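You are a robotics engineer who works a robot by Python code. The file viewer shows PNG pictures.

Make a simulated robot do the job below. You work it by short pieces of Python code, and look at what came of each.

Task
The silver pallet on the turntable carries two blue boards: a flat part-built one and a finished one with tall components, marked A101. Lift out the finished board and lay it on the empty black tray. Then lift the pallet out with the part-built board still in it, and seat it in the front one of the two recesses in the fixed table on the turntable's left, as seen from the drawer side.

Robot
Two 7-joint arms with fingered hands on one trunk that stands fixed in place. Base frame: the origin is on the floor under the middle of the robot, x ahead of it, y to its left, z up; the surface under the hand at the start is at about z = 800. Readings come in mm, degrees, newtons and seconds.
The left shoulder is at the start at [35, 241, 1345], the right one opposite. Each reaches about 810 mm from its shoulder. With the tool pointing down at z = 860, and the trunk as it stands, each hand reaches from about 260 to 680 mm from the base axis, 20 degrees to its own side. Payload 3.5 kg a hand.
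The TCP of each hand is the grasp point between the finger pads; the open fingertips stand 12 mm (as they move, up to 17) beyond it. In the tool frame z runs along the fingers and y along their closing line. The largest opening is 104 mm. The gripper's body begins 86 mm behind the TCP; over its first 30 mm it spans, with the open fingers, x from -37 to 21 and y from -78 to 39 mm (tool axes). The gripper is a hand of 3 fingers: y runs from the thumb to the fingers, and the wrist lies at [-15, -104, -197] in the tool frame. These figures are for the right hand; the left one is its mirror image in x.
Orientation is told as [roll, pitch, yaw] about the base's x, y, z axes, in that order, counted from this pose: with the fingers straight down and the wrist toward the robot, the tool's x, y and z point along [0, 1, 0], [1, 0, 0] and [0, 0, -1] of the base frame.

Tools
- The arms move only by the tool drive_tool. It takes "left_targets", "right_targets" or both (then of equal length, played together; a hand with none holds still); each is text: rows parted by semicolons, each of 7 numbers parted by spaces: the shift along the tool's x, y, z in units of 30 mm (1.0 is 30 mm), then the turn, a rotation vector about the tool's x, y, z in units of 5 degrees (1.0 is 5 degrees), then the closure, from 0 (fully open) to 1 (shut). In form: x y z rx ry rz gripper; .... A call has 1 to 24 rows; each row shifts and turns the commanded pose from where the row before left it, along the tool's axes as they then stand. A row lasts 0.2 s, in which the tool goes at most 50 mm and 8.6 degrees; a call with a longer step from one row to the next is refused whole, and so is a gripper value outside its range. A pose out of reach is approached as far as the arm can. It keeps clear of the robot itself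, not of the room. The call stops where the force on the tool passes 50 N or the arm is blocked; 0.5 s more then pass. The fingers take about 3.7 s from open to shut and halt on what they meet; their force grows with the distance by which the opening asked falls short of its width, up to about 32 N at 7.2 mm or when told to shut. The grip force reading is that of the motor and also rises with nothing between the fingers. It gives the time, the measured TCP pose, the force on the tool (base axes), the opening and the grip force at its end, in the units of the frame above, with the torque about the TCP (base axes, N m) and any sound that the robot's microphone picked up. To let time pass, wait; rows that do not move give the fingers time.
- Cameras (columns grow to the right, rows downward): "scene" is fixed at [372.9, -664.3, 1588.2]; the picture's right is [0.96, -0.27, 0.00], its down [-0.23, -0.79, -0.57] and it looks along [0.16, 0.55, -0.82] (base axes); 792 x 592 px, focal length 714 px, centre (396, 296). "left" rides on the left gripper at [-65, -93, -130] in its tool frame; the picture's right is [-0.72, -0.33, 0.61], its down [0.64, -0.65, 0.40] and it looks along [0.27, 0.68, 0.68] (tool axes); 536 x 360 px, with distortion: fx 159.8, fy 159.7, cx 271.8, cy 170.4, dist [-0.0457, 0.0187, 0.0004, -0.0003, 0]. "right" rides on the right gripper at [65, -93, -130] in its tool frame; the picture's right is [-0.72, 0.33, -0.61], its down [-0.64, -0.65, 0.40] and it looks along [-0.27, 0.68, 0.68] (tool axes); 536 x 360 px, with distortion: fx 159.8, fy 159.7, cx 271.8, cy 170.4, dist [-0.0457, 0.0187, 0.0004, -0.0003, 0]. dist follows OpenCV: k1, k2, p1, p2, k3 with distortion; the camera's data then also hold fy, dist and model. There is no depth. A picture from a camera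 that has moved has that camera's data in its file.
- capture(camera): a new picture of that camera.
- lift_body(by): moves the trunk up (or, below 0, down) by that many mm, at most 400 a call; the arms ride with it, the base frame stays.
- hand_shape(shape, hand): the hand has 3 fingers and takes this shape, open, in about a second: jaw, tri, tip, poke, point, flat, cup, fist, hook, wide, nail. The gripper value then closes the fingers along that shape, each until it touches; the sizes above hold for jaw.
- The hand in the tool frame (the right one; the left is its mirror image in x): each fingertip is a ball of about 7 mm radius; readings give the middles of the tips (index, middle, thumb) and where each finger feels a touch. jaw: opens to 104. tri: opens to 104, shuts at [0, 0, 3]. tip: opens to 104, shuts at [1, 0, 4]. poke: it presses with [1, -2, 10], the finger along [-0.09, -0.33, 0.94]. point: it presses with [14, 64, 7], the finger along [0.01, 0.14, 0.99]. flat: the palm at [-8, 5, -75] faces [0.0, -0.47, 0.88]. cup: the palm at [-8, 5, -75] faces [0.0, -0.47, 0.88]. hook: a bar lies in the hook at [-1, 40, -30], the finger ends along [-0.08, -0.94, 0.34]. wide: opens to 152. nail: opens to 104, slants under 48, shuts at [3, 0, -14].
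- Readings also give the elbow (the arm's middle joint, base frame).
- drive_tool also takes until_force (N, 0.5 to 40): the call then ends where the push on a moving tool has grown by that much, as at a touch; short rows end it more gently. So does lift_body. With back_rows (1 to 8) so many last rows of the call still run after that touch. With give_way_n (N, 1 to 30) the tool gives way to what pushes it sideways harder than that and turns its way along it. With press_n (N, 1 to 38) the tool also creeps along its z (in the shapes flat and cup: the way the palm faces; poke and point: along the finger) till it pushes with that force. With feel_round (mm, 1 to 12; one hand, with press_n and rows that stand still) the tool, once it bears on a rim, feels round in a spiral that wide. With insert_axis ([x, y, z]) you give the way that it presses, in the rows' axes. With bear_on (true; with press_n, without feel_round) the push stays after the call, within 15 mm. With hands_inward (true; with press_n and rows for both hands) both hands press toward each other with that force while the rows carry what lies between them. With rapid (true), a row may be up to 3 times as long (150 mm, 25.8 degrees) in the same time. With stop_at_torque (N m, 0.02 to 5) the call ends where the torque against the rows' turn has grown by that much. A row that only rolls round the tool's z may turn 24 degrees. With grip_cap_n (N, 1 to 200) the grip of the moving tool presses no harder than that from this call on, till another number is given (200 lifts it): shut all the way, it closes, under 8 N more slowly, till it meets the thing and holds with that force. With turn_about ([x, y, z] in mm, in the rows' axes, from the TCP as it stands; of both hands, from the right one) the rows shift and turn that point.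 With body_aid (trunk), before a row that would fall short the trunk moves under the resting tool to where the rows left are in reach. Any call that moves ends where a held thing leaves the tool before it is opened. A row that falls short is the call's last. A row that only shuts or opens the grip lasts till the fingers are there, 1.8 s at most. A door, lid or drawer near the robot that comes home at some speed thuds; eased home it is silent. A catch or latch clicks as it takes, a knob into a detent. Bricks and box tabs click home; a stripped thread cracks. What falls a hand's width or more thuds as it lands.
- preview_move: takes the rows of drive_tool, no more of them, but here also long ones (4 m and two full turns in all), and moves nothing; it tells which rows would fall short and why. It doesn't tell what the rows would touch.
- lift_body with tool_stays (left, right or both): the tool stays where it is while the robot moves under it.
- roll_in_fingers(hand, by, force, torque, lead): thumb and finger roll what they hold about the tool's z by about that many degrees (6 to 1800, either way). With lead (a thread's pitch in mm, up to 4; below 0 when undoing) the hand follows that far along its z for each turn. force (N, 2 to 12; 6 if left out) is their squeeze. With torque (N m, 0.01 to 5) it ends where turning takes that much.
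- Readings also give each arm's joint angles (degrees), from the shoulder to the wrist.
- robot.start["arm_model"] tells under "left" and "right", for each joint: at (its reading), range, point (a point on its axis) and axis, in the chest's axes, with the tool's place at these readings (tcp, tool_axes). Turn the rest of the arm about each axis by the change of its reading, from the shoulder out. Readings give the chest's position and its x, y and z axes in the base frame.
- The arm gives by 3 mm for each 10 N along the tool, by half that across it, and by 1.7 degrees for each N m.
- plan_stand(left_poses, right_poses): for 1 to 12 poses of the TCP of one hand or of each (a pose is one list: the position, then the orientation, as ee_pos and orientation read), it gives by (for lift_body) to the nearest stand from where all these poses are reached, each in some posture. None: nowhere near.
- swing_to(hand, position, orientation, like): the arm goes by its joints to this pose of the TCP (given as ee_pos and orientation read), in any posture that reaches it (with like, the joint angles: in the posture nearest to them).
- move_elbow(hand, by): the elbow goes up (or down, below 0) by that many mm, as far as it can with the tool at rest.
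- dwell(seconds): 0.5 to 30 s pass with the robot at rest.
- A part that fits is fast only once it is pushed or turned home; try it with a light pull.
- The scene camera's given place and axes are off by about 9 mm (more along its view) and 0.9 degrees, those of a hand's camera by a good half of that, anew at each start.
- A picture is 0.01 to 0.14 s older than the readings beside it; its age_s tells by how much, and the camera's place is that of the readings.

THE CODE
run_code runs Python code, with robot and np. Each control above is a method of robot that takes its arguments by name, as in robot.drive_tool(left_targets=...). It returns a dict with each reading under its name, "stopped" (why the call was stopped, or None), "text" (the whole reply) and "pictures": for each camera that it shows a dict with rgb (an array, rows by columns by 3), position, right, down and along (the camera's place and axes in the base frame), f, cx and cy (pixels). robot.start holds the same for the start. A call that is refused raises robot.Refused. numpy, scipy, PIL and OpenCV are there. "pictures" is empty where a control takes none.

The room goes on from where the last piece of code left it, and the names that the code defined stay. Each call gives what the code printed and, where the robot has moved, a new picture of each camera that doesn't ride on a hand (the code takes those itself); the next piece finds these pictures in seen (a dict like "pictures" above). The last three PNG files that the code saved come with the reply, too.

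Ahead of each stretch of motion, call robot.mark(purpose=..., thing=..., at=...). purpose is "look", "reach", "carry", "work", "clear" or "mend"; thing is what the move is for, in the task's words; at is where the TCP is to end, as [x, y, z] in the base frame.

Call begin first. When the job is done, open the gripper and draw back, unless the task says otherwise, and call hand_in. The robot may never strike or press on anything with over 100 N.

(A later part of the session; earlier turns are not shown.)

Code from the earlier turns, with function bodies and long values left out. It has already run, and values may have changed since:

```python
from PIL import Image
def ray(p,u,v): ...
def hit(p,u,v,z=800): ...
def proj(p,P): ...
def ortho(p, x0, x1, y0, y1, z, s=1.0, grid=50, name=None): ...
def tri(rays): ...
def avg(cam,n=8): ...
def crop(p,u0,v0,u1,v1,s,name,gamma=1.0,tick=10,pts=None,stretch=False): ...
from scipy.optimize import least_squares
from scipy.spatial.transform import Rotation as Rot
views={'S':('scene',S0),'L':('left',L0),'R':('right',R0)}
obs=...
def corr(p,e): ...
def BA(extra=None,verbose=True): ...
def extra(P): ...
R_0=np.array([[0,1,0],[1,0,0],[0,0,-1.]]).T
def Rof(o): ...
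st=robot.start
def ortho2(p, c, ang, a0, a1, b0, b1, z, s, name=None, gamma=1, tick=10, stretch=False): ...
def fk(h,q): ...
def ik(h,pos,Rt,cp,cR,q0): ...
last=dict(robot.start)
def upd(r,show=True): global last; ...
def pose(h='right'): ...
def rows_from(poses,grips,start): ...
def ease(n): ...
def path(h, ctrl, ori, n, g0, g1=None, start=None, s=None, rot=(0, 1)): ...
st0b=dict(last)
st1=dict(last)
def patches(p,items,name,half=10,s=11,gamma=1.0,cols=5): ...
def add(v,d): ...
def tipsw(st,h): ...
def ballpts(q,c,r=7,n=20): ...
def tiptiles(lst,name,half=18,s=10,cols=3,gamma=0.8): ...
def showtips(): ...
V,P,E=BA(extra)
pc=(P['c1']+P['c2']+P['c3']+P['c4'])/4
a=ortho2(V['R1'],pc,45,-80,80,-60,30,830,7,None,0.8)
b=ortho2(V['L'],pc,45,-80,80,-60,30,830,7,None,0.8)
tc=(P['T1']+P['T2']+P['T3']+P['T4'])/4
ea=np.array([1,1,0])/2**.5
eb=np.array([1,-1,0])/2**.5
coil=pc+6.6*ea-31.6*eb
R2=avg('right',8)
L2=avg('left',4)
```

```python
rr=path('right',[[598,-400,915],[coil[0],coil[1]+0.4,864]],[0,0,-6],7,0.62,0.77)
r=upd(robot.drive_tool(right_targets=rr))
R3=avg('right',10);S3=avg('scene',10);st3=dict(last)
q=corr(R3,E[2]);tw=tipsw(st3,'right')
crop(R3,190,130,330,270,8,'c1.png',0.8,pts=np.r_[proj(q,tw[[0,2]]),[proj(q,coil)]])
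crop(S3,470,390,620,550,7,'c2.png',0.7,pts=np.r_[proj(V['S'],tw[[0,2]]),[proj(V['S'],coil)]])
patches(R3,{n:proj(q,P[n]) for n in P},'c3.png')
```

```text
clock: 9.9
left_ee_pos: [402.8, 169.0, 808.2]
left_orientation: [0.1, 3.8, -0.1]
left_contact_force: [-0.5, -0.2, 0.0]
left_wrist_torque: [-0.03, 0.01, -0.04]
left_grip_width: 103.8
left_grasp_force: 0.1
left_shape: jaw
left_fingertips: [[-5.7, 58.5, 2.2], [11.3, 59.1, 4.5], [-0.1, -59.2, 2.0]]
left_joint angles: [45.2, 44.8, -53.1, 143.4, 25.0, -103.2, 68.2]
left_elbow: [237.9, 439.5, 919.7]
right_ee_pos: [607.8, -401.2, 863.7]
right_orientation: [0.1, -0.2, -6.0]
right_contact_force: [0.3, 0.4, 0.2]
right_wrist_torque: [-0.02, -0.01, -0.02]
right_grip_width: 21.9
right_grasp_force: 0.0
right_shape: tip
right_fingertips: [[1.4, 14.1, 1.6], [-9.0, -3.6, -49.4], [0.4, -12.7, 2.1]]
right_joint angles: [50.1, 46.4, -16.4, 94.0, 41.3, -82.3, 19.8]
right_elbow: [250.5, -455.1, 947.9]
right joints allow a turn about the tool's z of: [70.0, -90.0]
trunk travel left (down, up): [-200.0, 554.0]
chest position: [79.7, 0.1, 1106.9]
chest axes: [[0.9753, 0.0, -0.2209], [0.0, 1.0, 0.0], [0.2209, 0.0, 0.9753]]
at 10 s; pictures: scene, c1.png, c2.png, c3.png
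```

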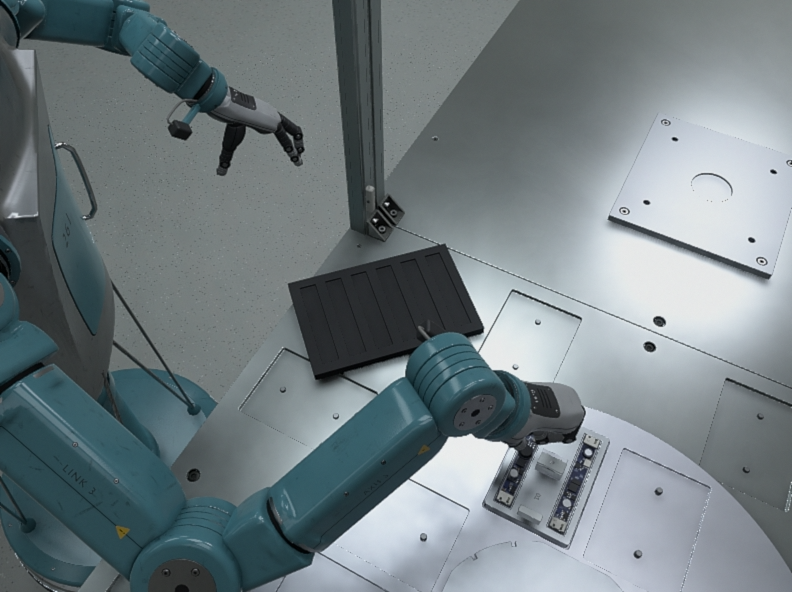

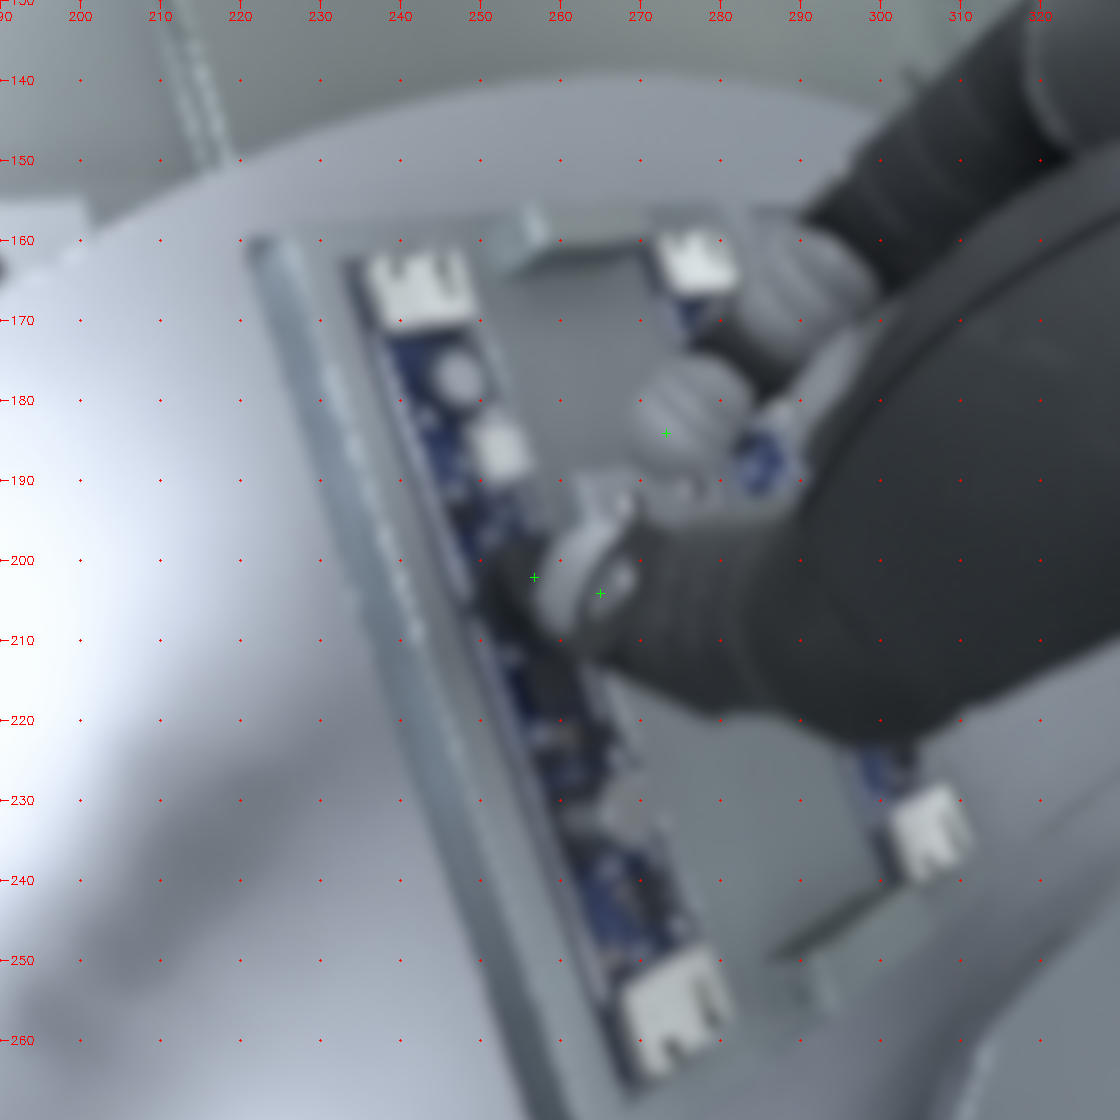

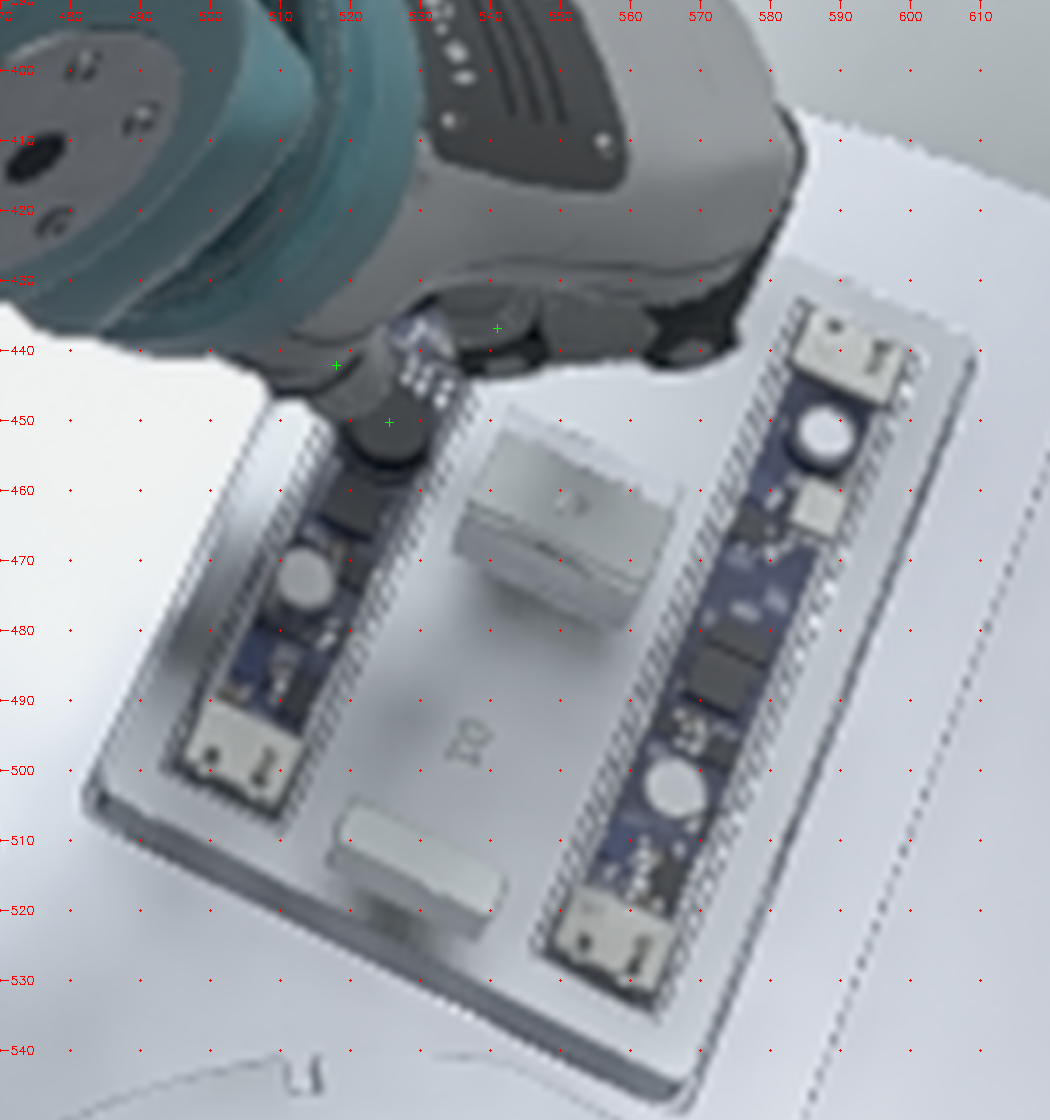

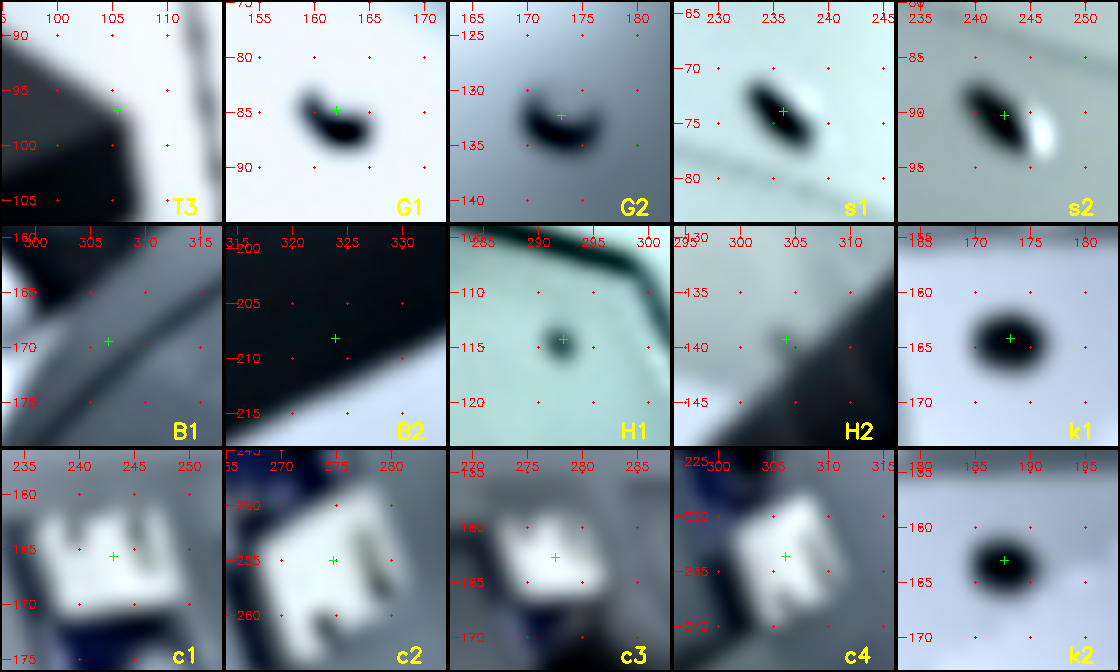

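```python
print(robot.capture(camera='right')['text'])
views['R3']=('right',R3)
add('R3',{'T3':(106.3,97.2),'G1':(161.9,85.2),'G2':(173,132.6),'s1':(235.9,74),'s2':(242.6,90.4),'H1':(292,114.6),'k1':(173.1,164.6),'k2':(187.6,163.5),'c1':(242.8,166.1),'c2':(274.6,256),'c3':(277.1,162.9),'c4':(306.2,234)})
V,P,E=BA(extra,False);print(E.round(2));
for n in ['c1','c2','c3','c4','G1','G2','s1','Fc']: print(n,P[n].round(1))
pc=(P['c1']+P['c2']+P['c3']+P['c4'])/4;print(pc)
a=ortho2(V['R3'],pc,45,-80,80,-65,5,830,7,None,0.6)
b=ortho2(V['S'],pc,45,-80,80,-65,5,830,7,None,0.7)
Image.fromarray(np.hstack([a,b])).save('c2.png')
tw=tipsw(st3,'right')
tiptiles([(V['R3'],tw[0],'ix'),(V['R3'],tw[2],'th'),(corr(S3,E[0]),tw[2],'th')],'c1.png')
```

```text
taken
[[ -3.46  -8.48 -15.78   0.17   0.79   0.81]
 [ -0.14   5.16  -3.12  -0.02   0.23   0.24]
 [ -1.31   8.84   2.39   0.28  -0.02   0.12]]
c1 [ 641.5 -368.5  833.8]
c2 [ 564.5 -445.5  833.5]
c3 [ 684.8 -412.8  833.9]
c4 [ 608.3 -489.2  833.6]
G1 [ 707.5 -222.3  794.6]
G2 [ 651.8 -277.5  794.5]
s1 [ 862.8 -271.   798.9]
Fc [ 470.7 -263.9  799. ]
[ 624.79384303 -428.98900848  833.71119403]
at 10 s; pictures: c2.png, c1.png
```

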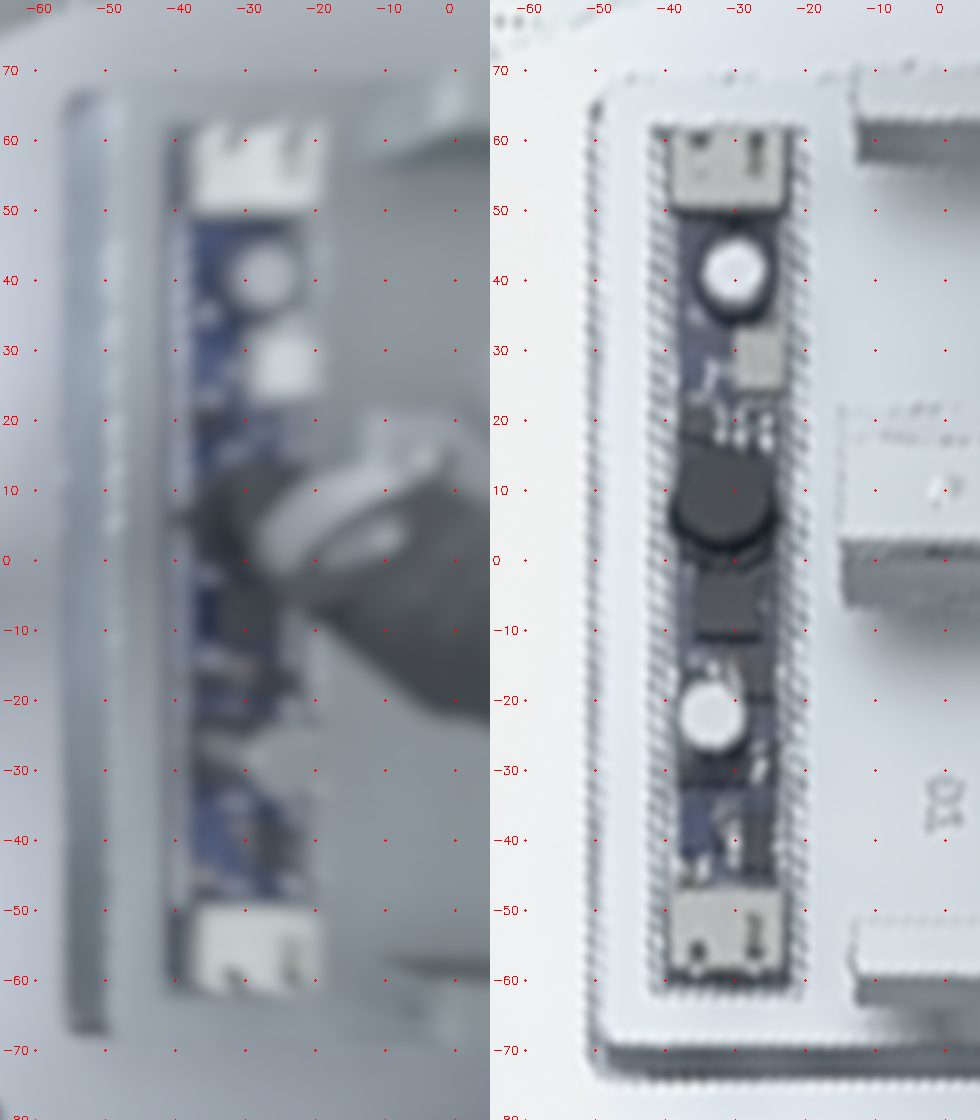

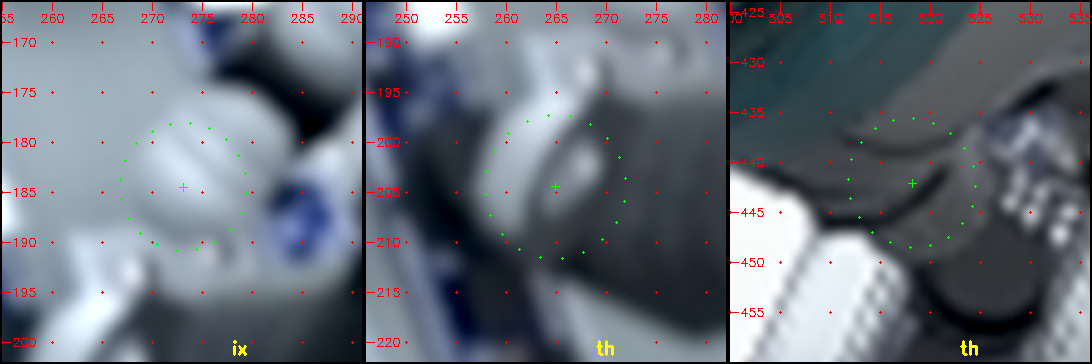

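```python
def show(r):
    upd(r,False)
    print('\n'.join(l for l in r['text'].split('\n') if not l.startswith(('left','chest axes','trunk'))))
    return r
r=show(robot.dwell(seconds=0.5))
```

```text
clock: 10.4
right_ee_pos: [607.7, -401.0, 864.1]
right_orientation: [0.1, -0.2, -6.0]
right_contact_force: [-0.1, -0.3, 0.1]
right_mean force: [-0.51, -0.05, 0.11]
right_wrist_torque: [-0.01, -0.03, -0.01]
right_grip_width: 22.3
right_grasp_force: 0.0
right_shape: tip
right_fingertips: [[0.4, 19.7, 4.2], [-8.3, -3.9, -46.7], [0.3, -19.9, 3.3]]
right_joint angles: [50.1, 46.4, -16.4, 94.1, 41.3, -82.3, 19.8]
right_elbow: [250.5, -455.1, 947.9]
chest position: [79.7, 0.1, 1106.9]
at 10 s; pictures: scene
```

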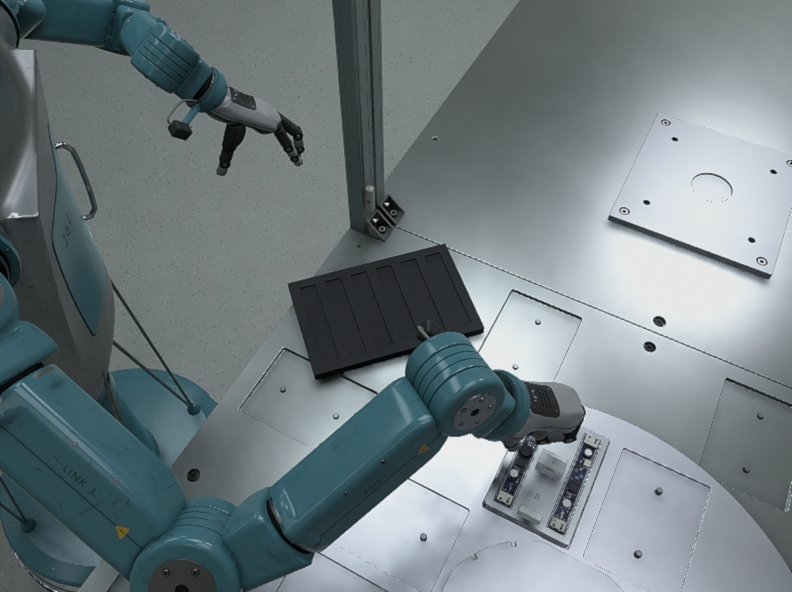

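```python
r=show(robot.dwell(seconds=0.5))
R4=avg('right',10);S4=avg('scene',10);st4=dict(last)
q=corr(R4,E[2]);tw=tipsw(st4,'right')
tiptiles([(q,tw[0],'ix'),(q,tw[2],'th'),(corr(S4,E[0]),tw[2],'th')],'c1.png')
crop(R4,190,130,330,270,8,'c2.png',0.6,pts=np.r_[proj(q,tw[[0,2]]),[proj(q,coil)]])
```

```text
clock: 10.9
right_ee_pos: [607.7, -401.1, 864.1]
right_orientation: [0.1, -0.2, -6.0]
right_contact_force: [0.7, 0.1, 0.2]
right_mean force: [0.35, 0.45, -0.12]
right_wrist_torque: [-0.02, 0.02, 0.01]
right_grip_width: 22.5
right_grasp_force: 0.1
right_shape: tip
right_fingertips: [[0.4, 19.7, 4.2], [-8.3, -3.9, -46.7], [0.3, -19.9, 3.3]]
right_joint angles: [50.1, 46.5, -16.4, 94.1, 41.3, -82.3, 19.8]
right_elbow: [250.4, -453.0, 949.9]
chest position: [79.7, 0.1, 1106.9]
at 11 s; pictures: scene, c1.png, c2.png
```

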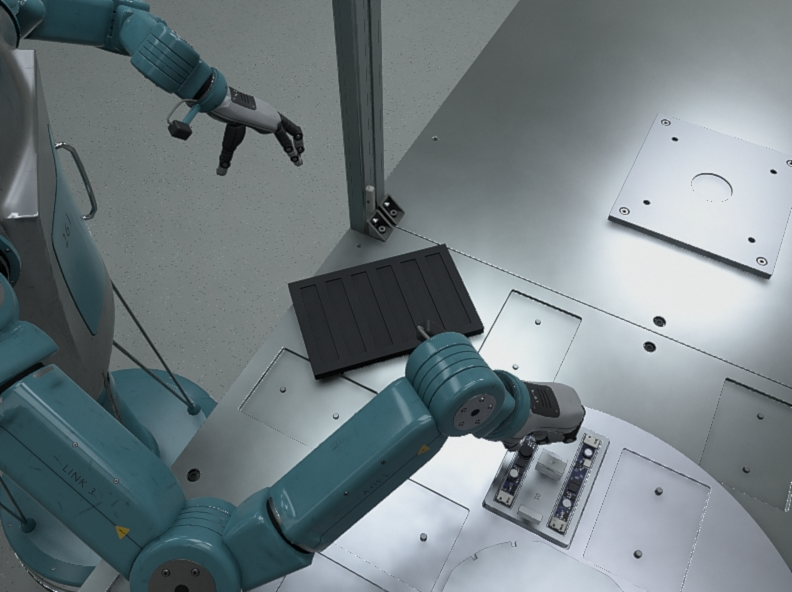

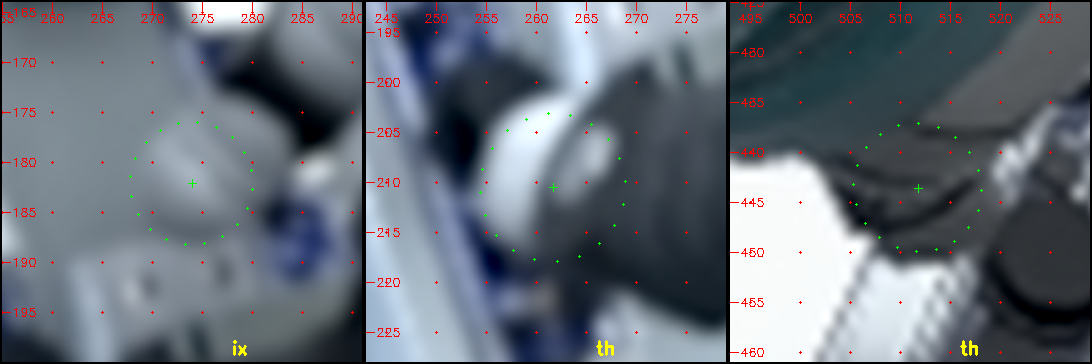

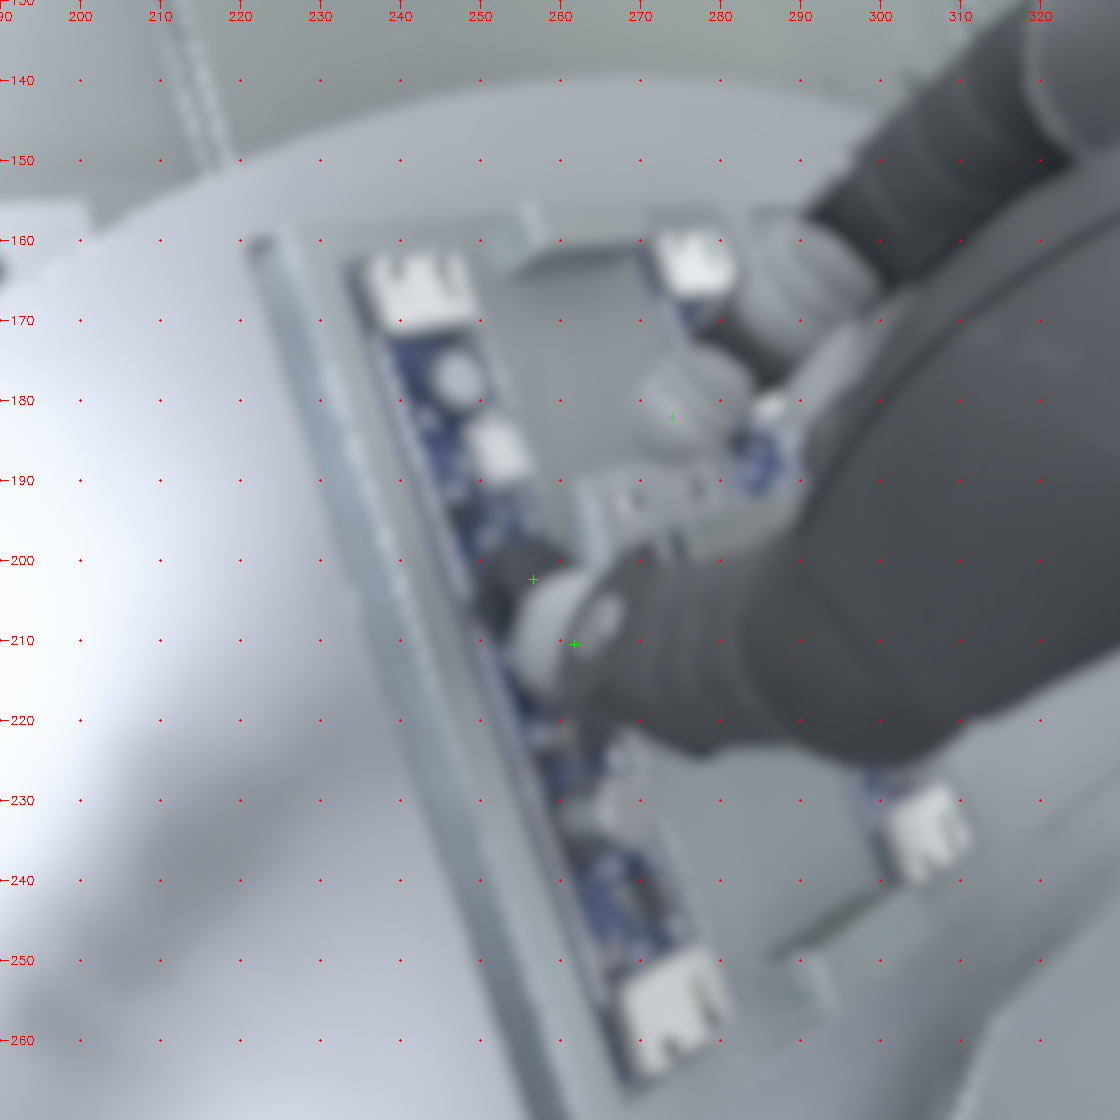

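```python
coil=pc+6.5*ea-31.6*eb;coil[2]=836
def zrows(xy,zs,ori,g,h='right',blend=2):
    p0,R0_=pose(h);Rt=Rof(ori) if ori is not None else R0_
    w=Rot.from_matrix(R0_.T@Rt).as_rotvec();xy=p0[:2] if xy is None else np.array(xy,float)
    poses=[]
    for i,z in enumerate(zs):
        t=min(1,(i+1)/blend);poses.append((np.r_[p0[:2]+(xy-p0[:2])*t,z],R0_@Rot.from_rotvec(w*t).as_matrix()))
    return rows_from(poses,g if np.ndim(g) else [g]*len(zs),(p0,R0_))
rr=zrows([coil[0],coil[1]-0.3],[859,854,849.5,846.5,844.8,843.8,843,842.3,841.6,840.9,840.2,839.5,838.8],[0,0,-6],0.77)
r=show(robot.drive_tool(right_targets=rr,until_force=2))
def look(tag=None,c=None):
    global Rn,Sn
    Rn=avg('right',8);Sn=avg('scene',8)
    q=corr(Rn,E[2]);tw=tipsw(last,'right');s=corr(Sn,E[0])
    crop(Rn,190,120,340,280,7,'c1.png',0.6,pts=proj(q,tw))
    u,v=proj(s,pose()[0]).astype(int)
    crop(Sn,u-80,v-80,u+80,v+80,6,'c2.png',0.6,pts=proj(s,tw))
    return q,s
q,s=look()
```

```text
clock: 12.7
right_ee_pos: [608.8, -402.0, 845.9]
right_orientation: [-0.4, 0.0, -6.2]
right_contact_force: [0.7, -0.9, -0.1]
right_wrist_torque: [0.0, 0.02, 0.0]
right_grip_width: 23.0
right_grasp_force: 0.1
right_shape: tip
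right_fingertips: [[0.4, 19.7, 4.2], [-8.3, -3.9, -46.7], [0.3, -19.9, 3.3]]
right_touch: [[-0.2, 19.7, 11.5], -, -]
right_joint angles: [48.0, 46.2, -16.7, 93.6, 40.2, -80.1, 19.7]
right_elbow: [244.4, -452.3, 940.0]
right joints allow a turn about the tool's z of: [70.0, -90.0]
chest position: [79.7, 0.1, 1106.8]
stopped in row 7 (right hand): the force on the tool changed by as much as was asked; the commanded pose now lies on the row's line, as far along as the tool got
at 13 s; pictures: scene, c1.png, c2.png
```

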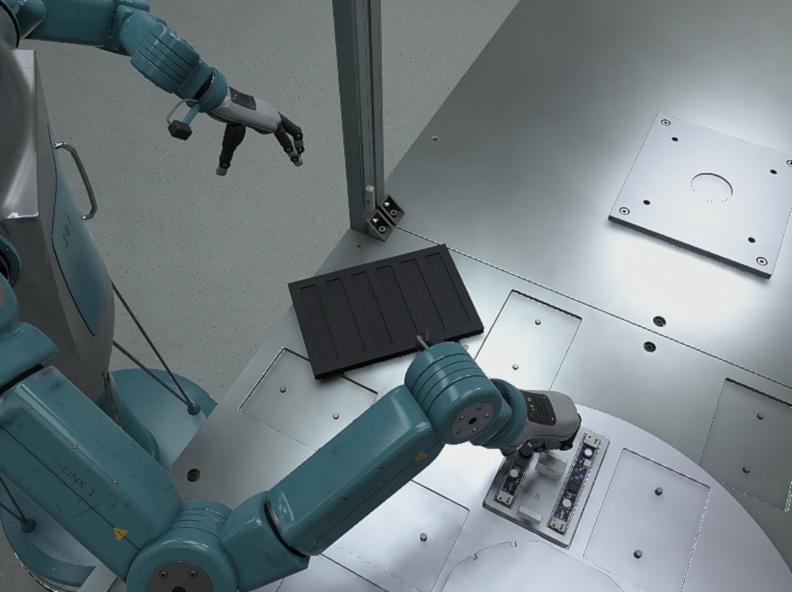

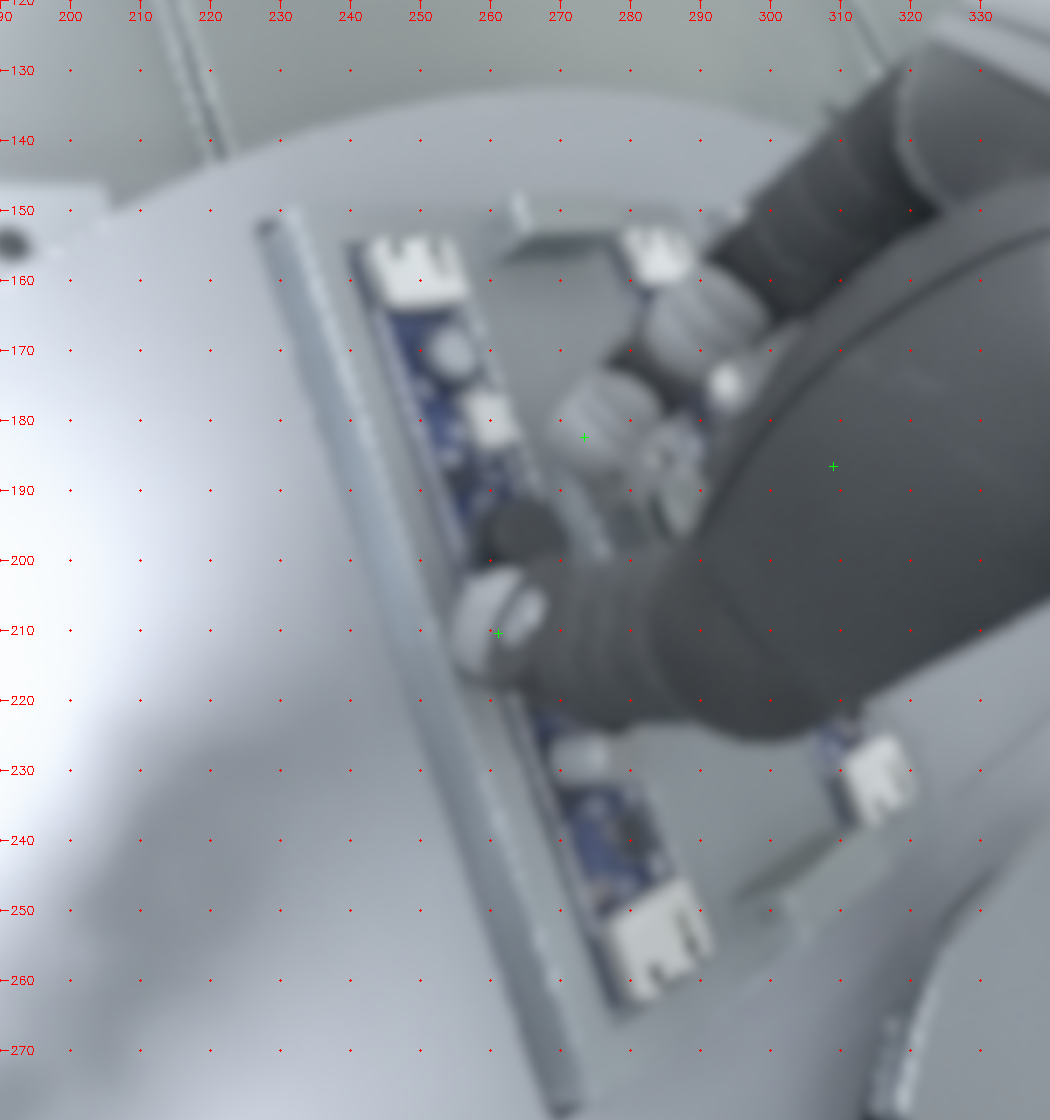

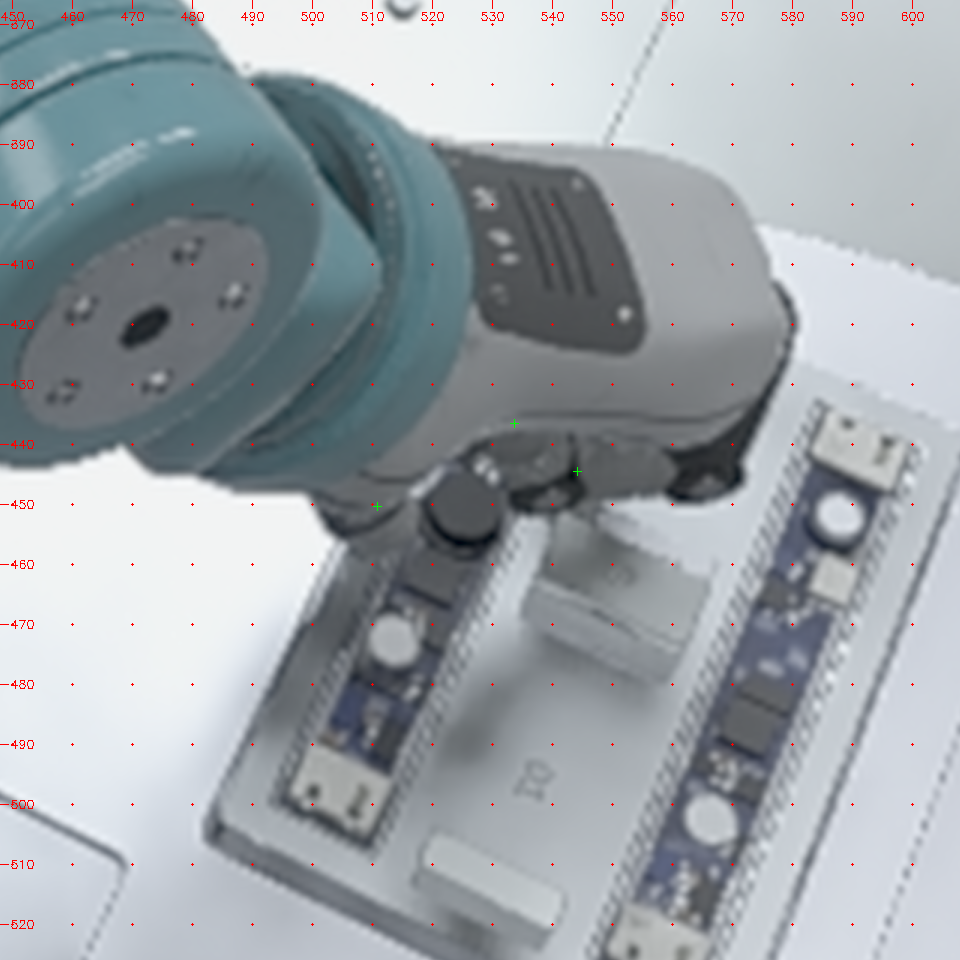

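```python
R5,S5,st5=Rn,Sn,dict(last)
q=corr(R5,E[2])
patches(R5,{n:proj(q,P[n]) for n in P},'c3.png')
a=ortho2(q,pc,45,-70,70,-60,20,830,8,None,0.55)
b=ortho2(V['S'],pc,45,-70,70,-60,20,830,8,None,0.55)
Image.fromarray(np.hstack([a,b])).save('c2.png')
crop(R5,240,165,305,245,14,'c1.png',0.6,tick=5,stretch=True)
```

```text
at 13 s; pictures: c3.png, c2.png, c1.png
```

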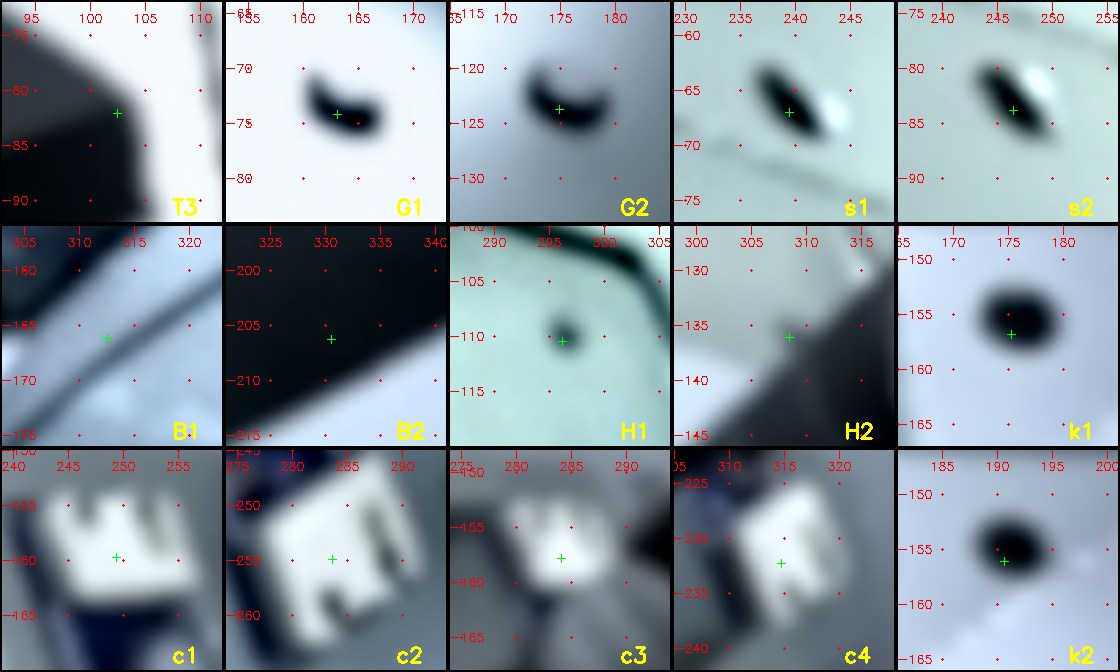

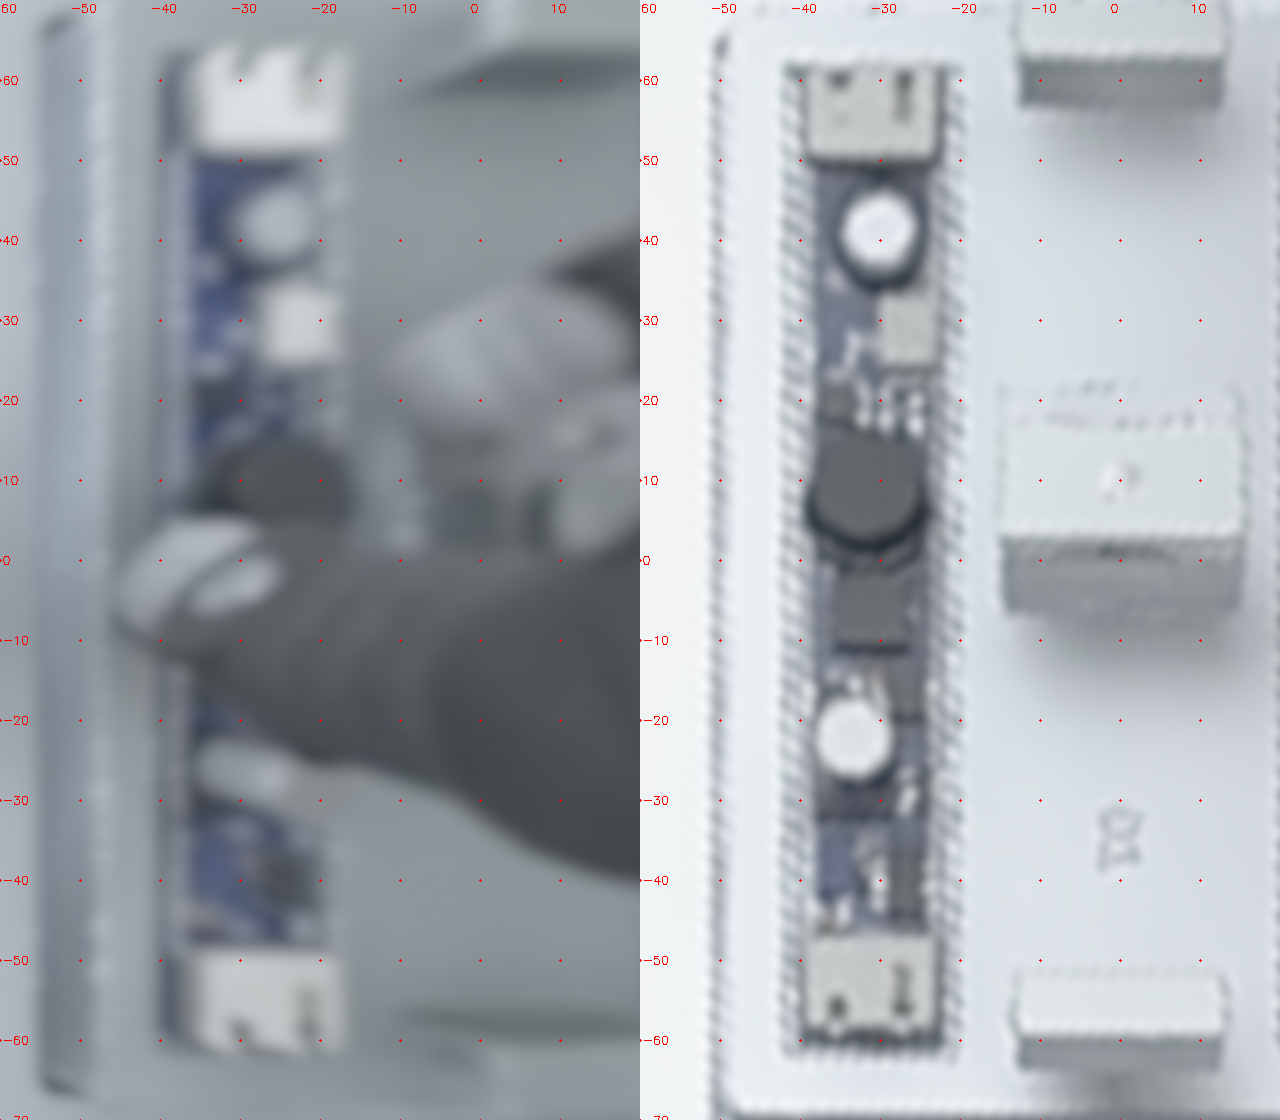

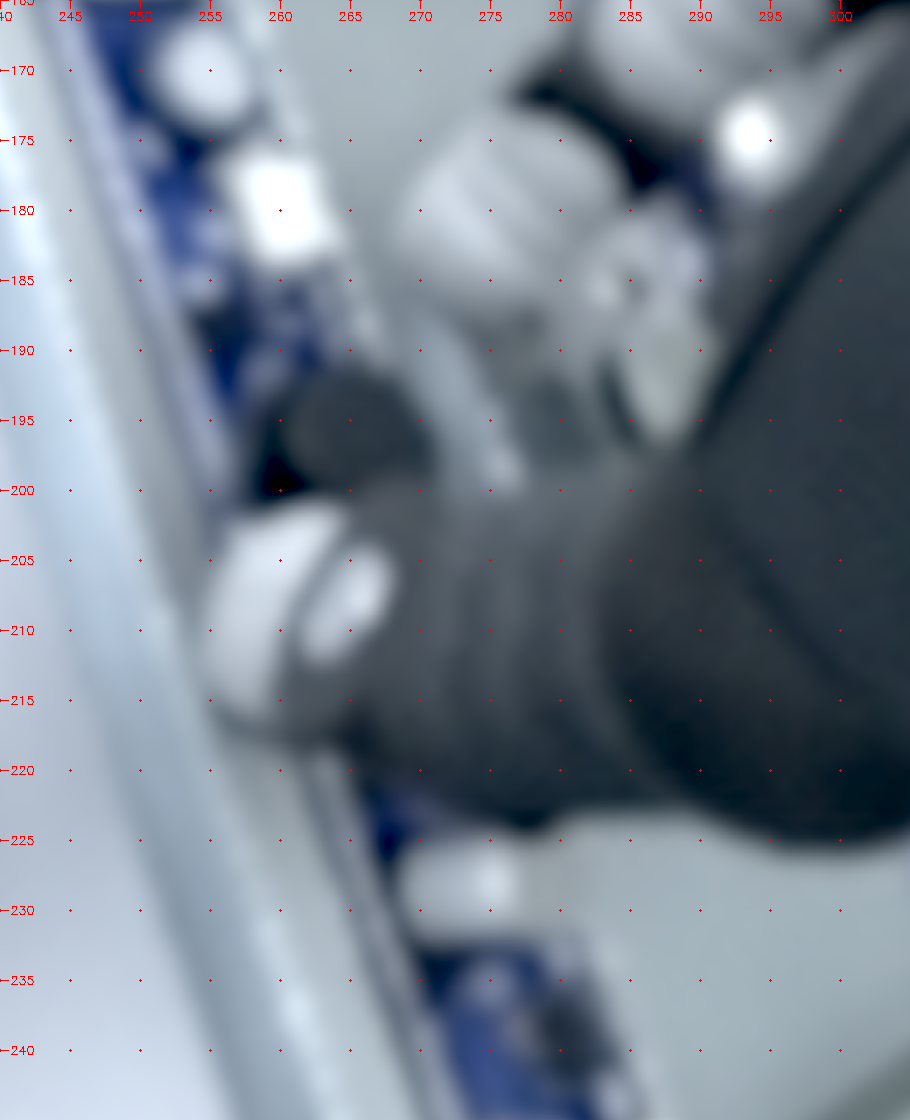

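```python
def pnp(p,stt,d):
    q=corr(p,E[2]);X=np.array([P[n] if isinstance(n,str) else n for n in d]);uv=np.array(list(d.values()))
    s=least_squares(lambda e:np.r_[(proj(corr(q,e),X)-uv).ravel()/0.3,e[:3]/2,e[3:]/0.5],np.zeros(6))
    q2=corr(q,s.x);A=np.array([q['right'],q['down'],q['along']]).T;B=np.array([q2['right'],q2['down'],q2['along']]).T
    D=B@A.T;t=q2['position']+D@(np.array(stt['right_ee_pos'])-q['position'])
    o=Rot.from_matrix(D@Rof(stt['right_orientation'])@R_0.T).as_euler('xyz',degrees=True)
    print('pnp tcp',t.round(1),o.round(2),'read',stt['right_ee_pos'],stt['right_orientation'],'rms',np.sqrt(np.mean(s.fun[:-6]**2)).round(2)*0.3)
    return q2,t,o
d5={'T3':(104.3,80.9),'G1':(163.9,73.2),'G2':(175.6,122.6),'s1':(240,66),'s2':(246.7,82.9),'H1':(296.4,110),'k1':(176,155.6),'k2':(191.2,154.9),'c1':(249.8,158.7),'c2':(284.7,253.7),'c3':(284.2,156.7),'c4':(315.4,231.4)}
q5,t,o=pnp(R5,st5,d5)
_=pnp(R3,st3,{n:obs[n]['R3'] for n in obs if 'R3' in obs[n]})
print('coil',tri([ray(q5,265.7,196.3),ray(V['S'],525.6,449.8)]))
print('cube',tri([ray(q5,260,180),ray(V['S'],535.8,438.3)]))
print('cap1',tri([ray(q5,254.7,170.3),ray(V['S'],537,428.3)]))
```

```text
pnp tcp [ 607.5 -402.1  845.1] [-0.39  0.09 -6.21] read [608.8, -402.0, 845.9] [-0.4, 0.0, -6.2] rms 0.22799999999999998
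pnp tcp [ 607.9 -401.1  863.8] [ 0.07 -0.24 -5.98] read [607.8, -401.2, 863.7] [0.1, -0.2, -6.0] rms 0.12
coil (array([ 607.26878829, -401.91188409,  837.49322341]), [0.3, 0.3])
cube (array([ 625.35137458, -390.7526549 ,  832.52809162]), [0.0, 0.0])
cap1 (array([ 631.54102601, -379.82748682,  833.40724986]), [0.1, 0.1])
at 13 s; pictures: none, as the robot has not moved
```

```python
def R_(x=0,y=0,z=0,rx=0,ry=0,rz=0,g=0): return '%.4f %.4f %.4f %.4f %.4f %.4f %.4f'%(x/30,y/30,z/30,rx/5,ry/5,rz/5,g)
rr='; '.join([R_(z=-0.4,rz=-2,g=0.80),R_(rz=-3,g=0.83),R_(rz=-2,g=0.85),R_(z=0.2,g=0.85),R_(z=0.3,g=0.85)]+[R_(z=0.55,g=0.85)]*6)
r=show(robot.drive_tool(right_targets=rr,until_force=2.5,grip_cap_n=7))
q,s=look()
```

```text
clock: 14.9
right_ee_pos: [605.7, -403.0, 847.5]
right_orientation: [-0.2, 0.0, 0.8]
right_contact_force: [-1.9, 0.1, 2.3]
right_wrist_torque: [0.02, 0.0, 0.02]
right_grip_width: 14.0
right_grasp_force: 3.7
right_shape: tip
right_fingertips: [[1.1, 11.4, 2.5], [-8.6, -3.9, -54.5], [-0.2, -11.3, 1.1]]
right_touch: [[-0.4, 7.9, 7.4], -, [0.8, -5.6, 7.3]]
right_joint angles: [48.1, 47.2, -16.2, 91.9, 45.7, -77.9, 11.8]
right_elbow: [243.1, -456.8, 947.6]
right joints allow a turn about the tool's z of: [80.0, -80.0]
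chest position: [79.5, 0.2, 1106.9]
stopped in row 8 (right hand): the force on the tool changed by as much as was asked; the commanded pose now lies on the row's line, as far along as the tool got
at 15 s; pictures: scene, c1.png, c2.png
```

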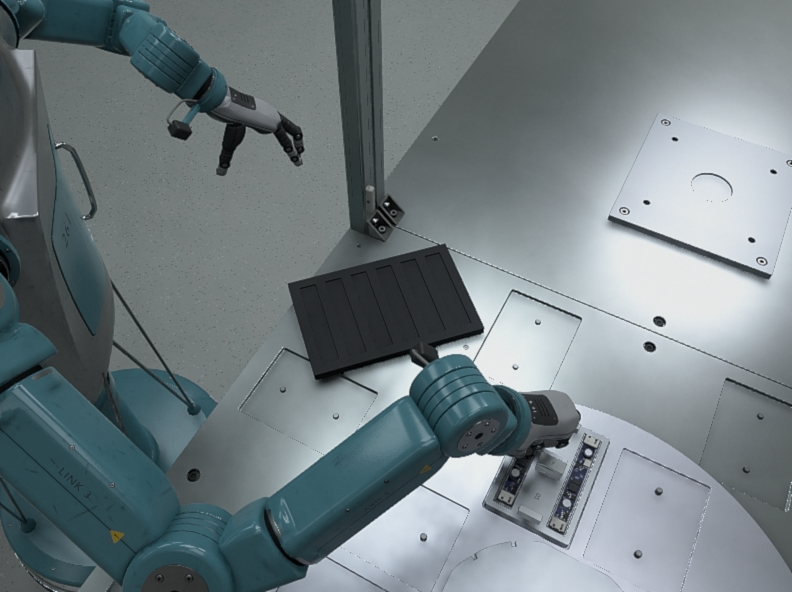

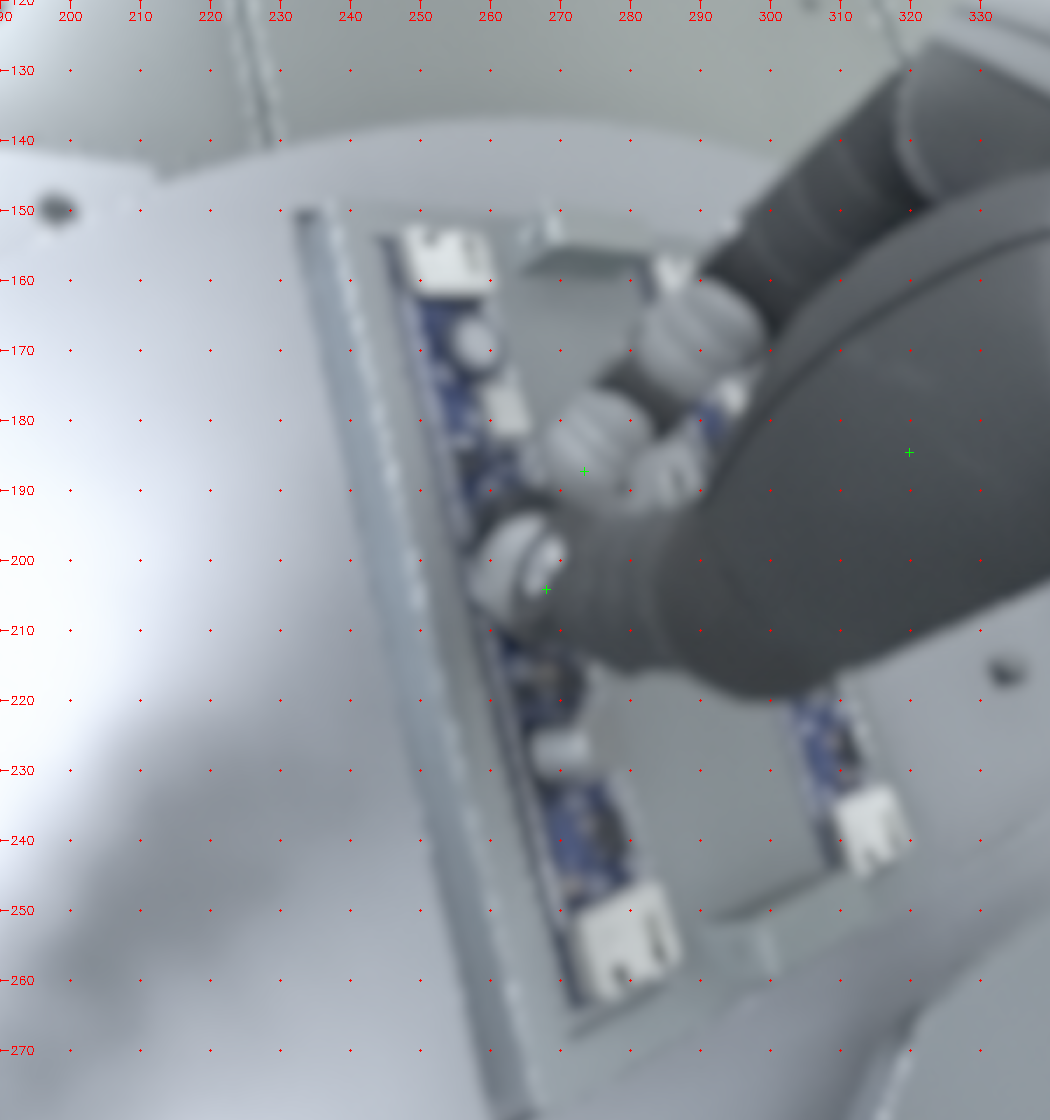

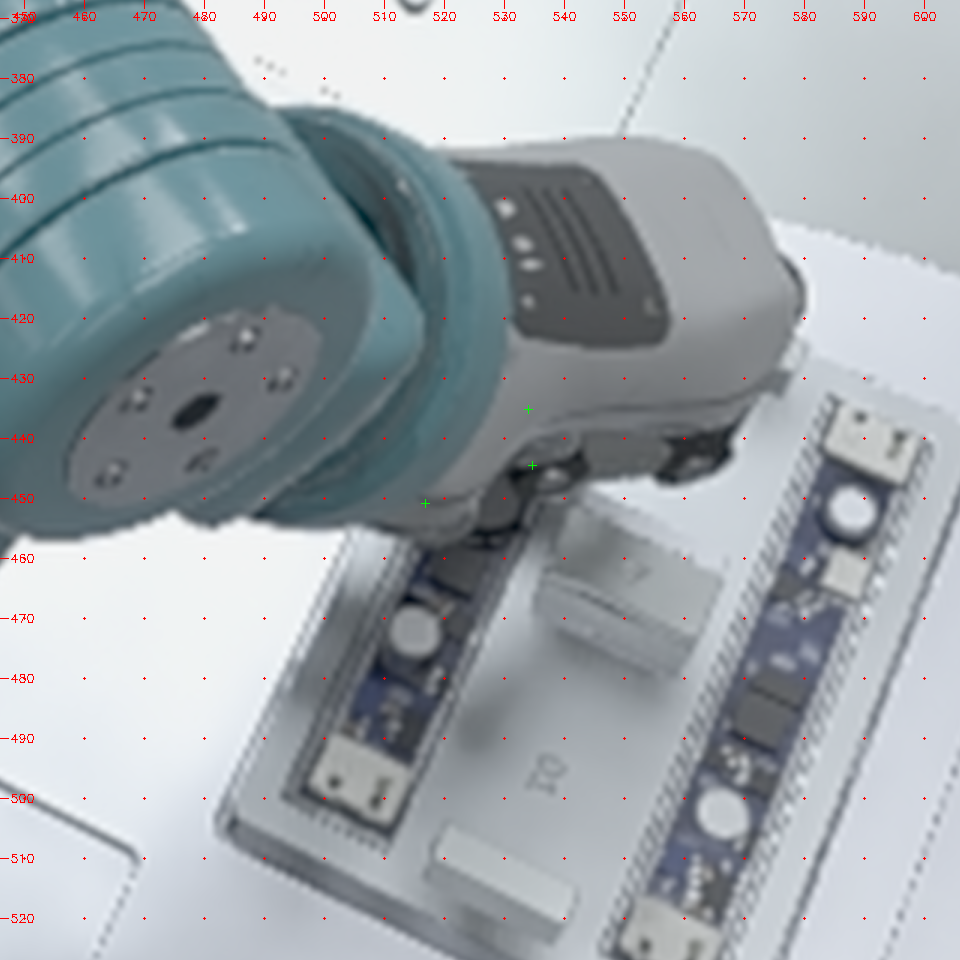

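```python
R6,S6,st6=Rn,Sn,dict(last)
q=corr(R6,E[2]);patches(R6,{n:proj(q,P[n]) for n in P},'c1.png')
a=ortho2(q,pc,45,-70,70,-60,20,830,8,None,0.55)
b=ortho2(corr(S6,E[0]),pc,45,-70,70,-60,20,830,8,None,0.55)
Image.fromarray(np.hstack([a,b])).save('c2.png')
```

```text
at 15 s; pictures: c1.png, c2.png
```

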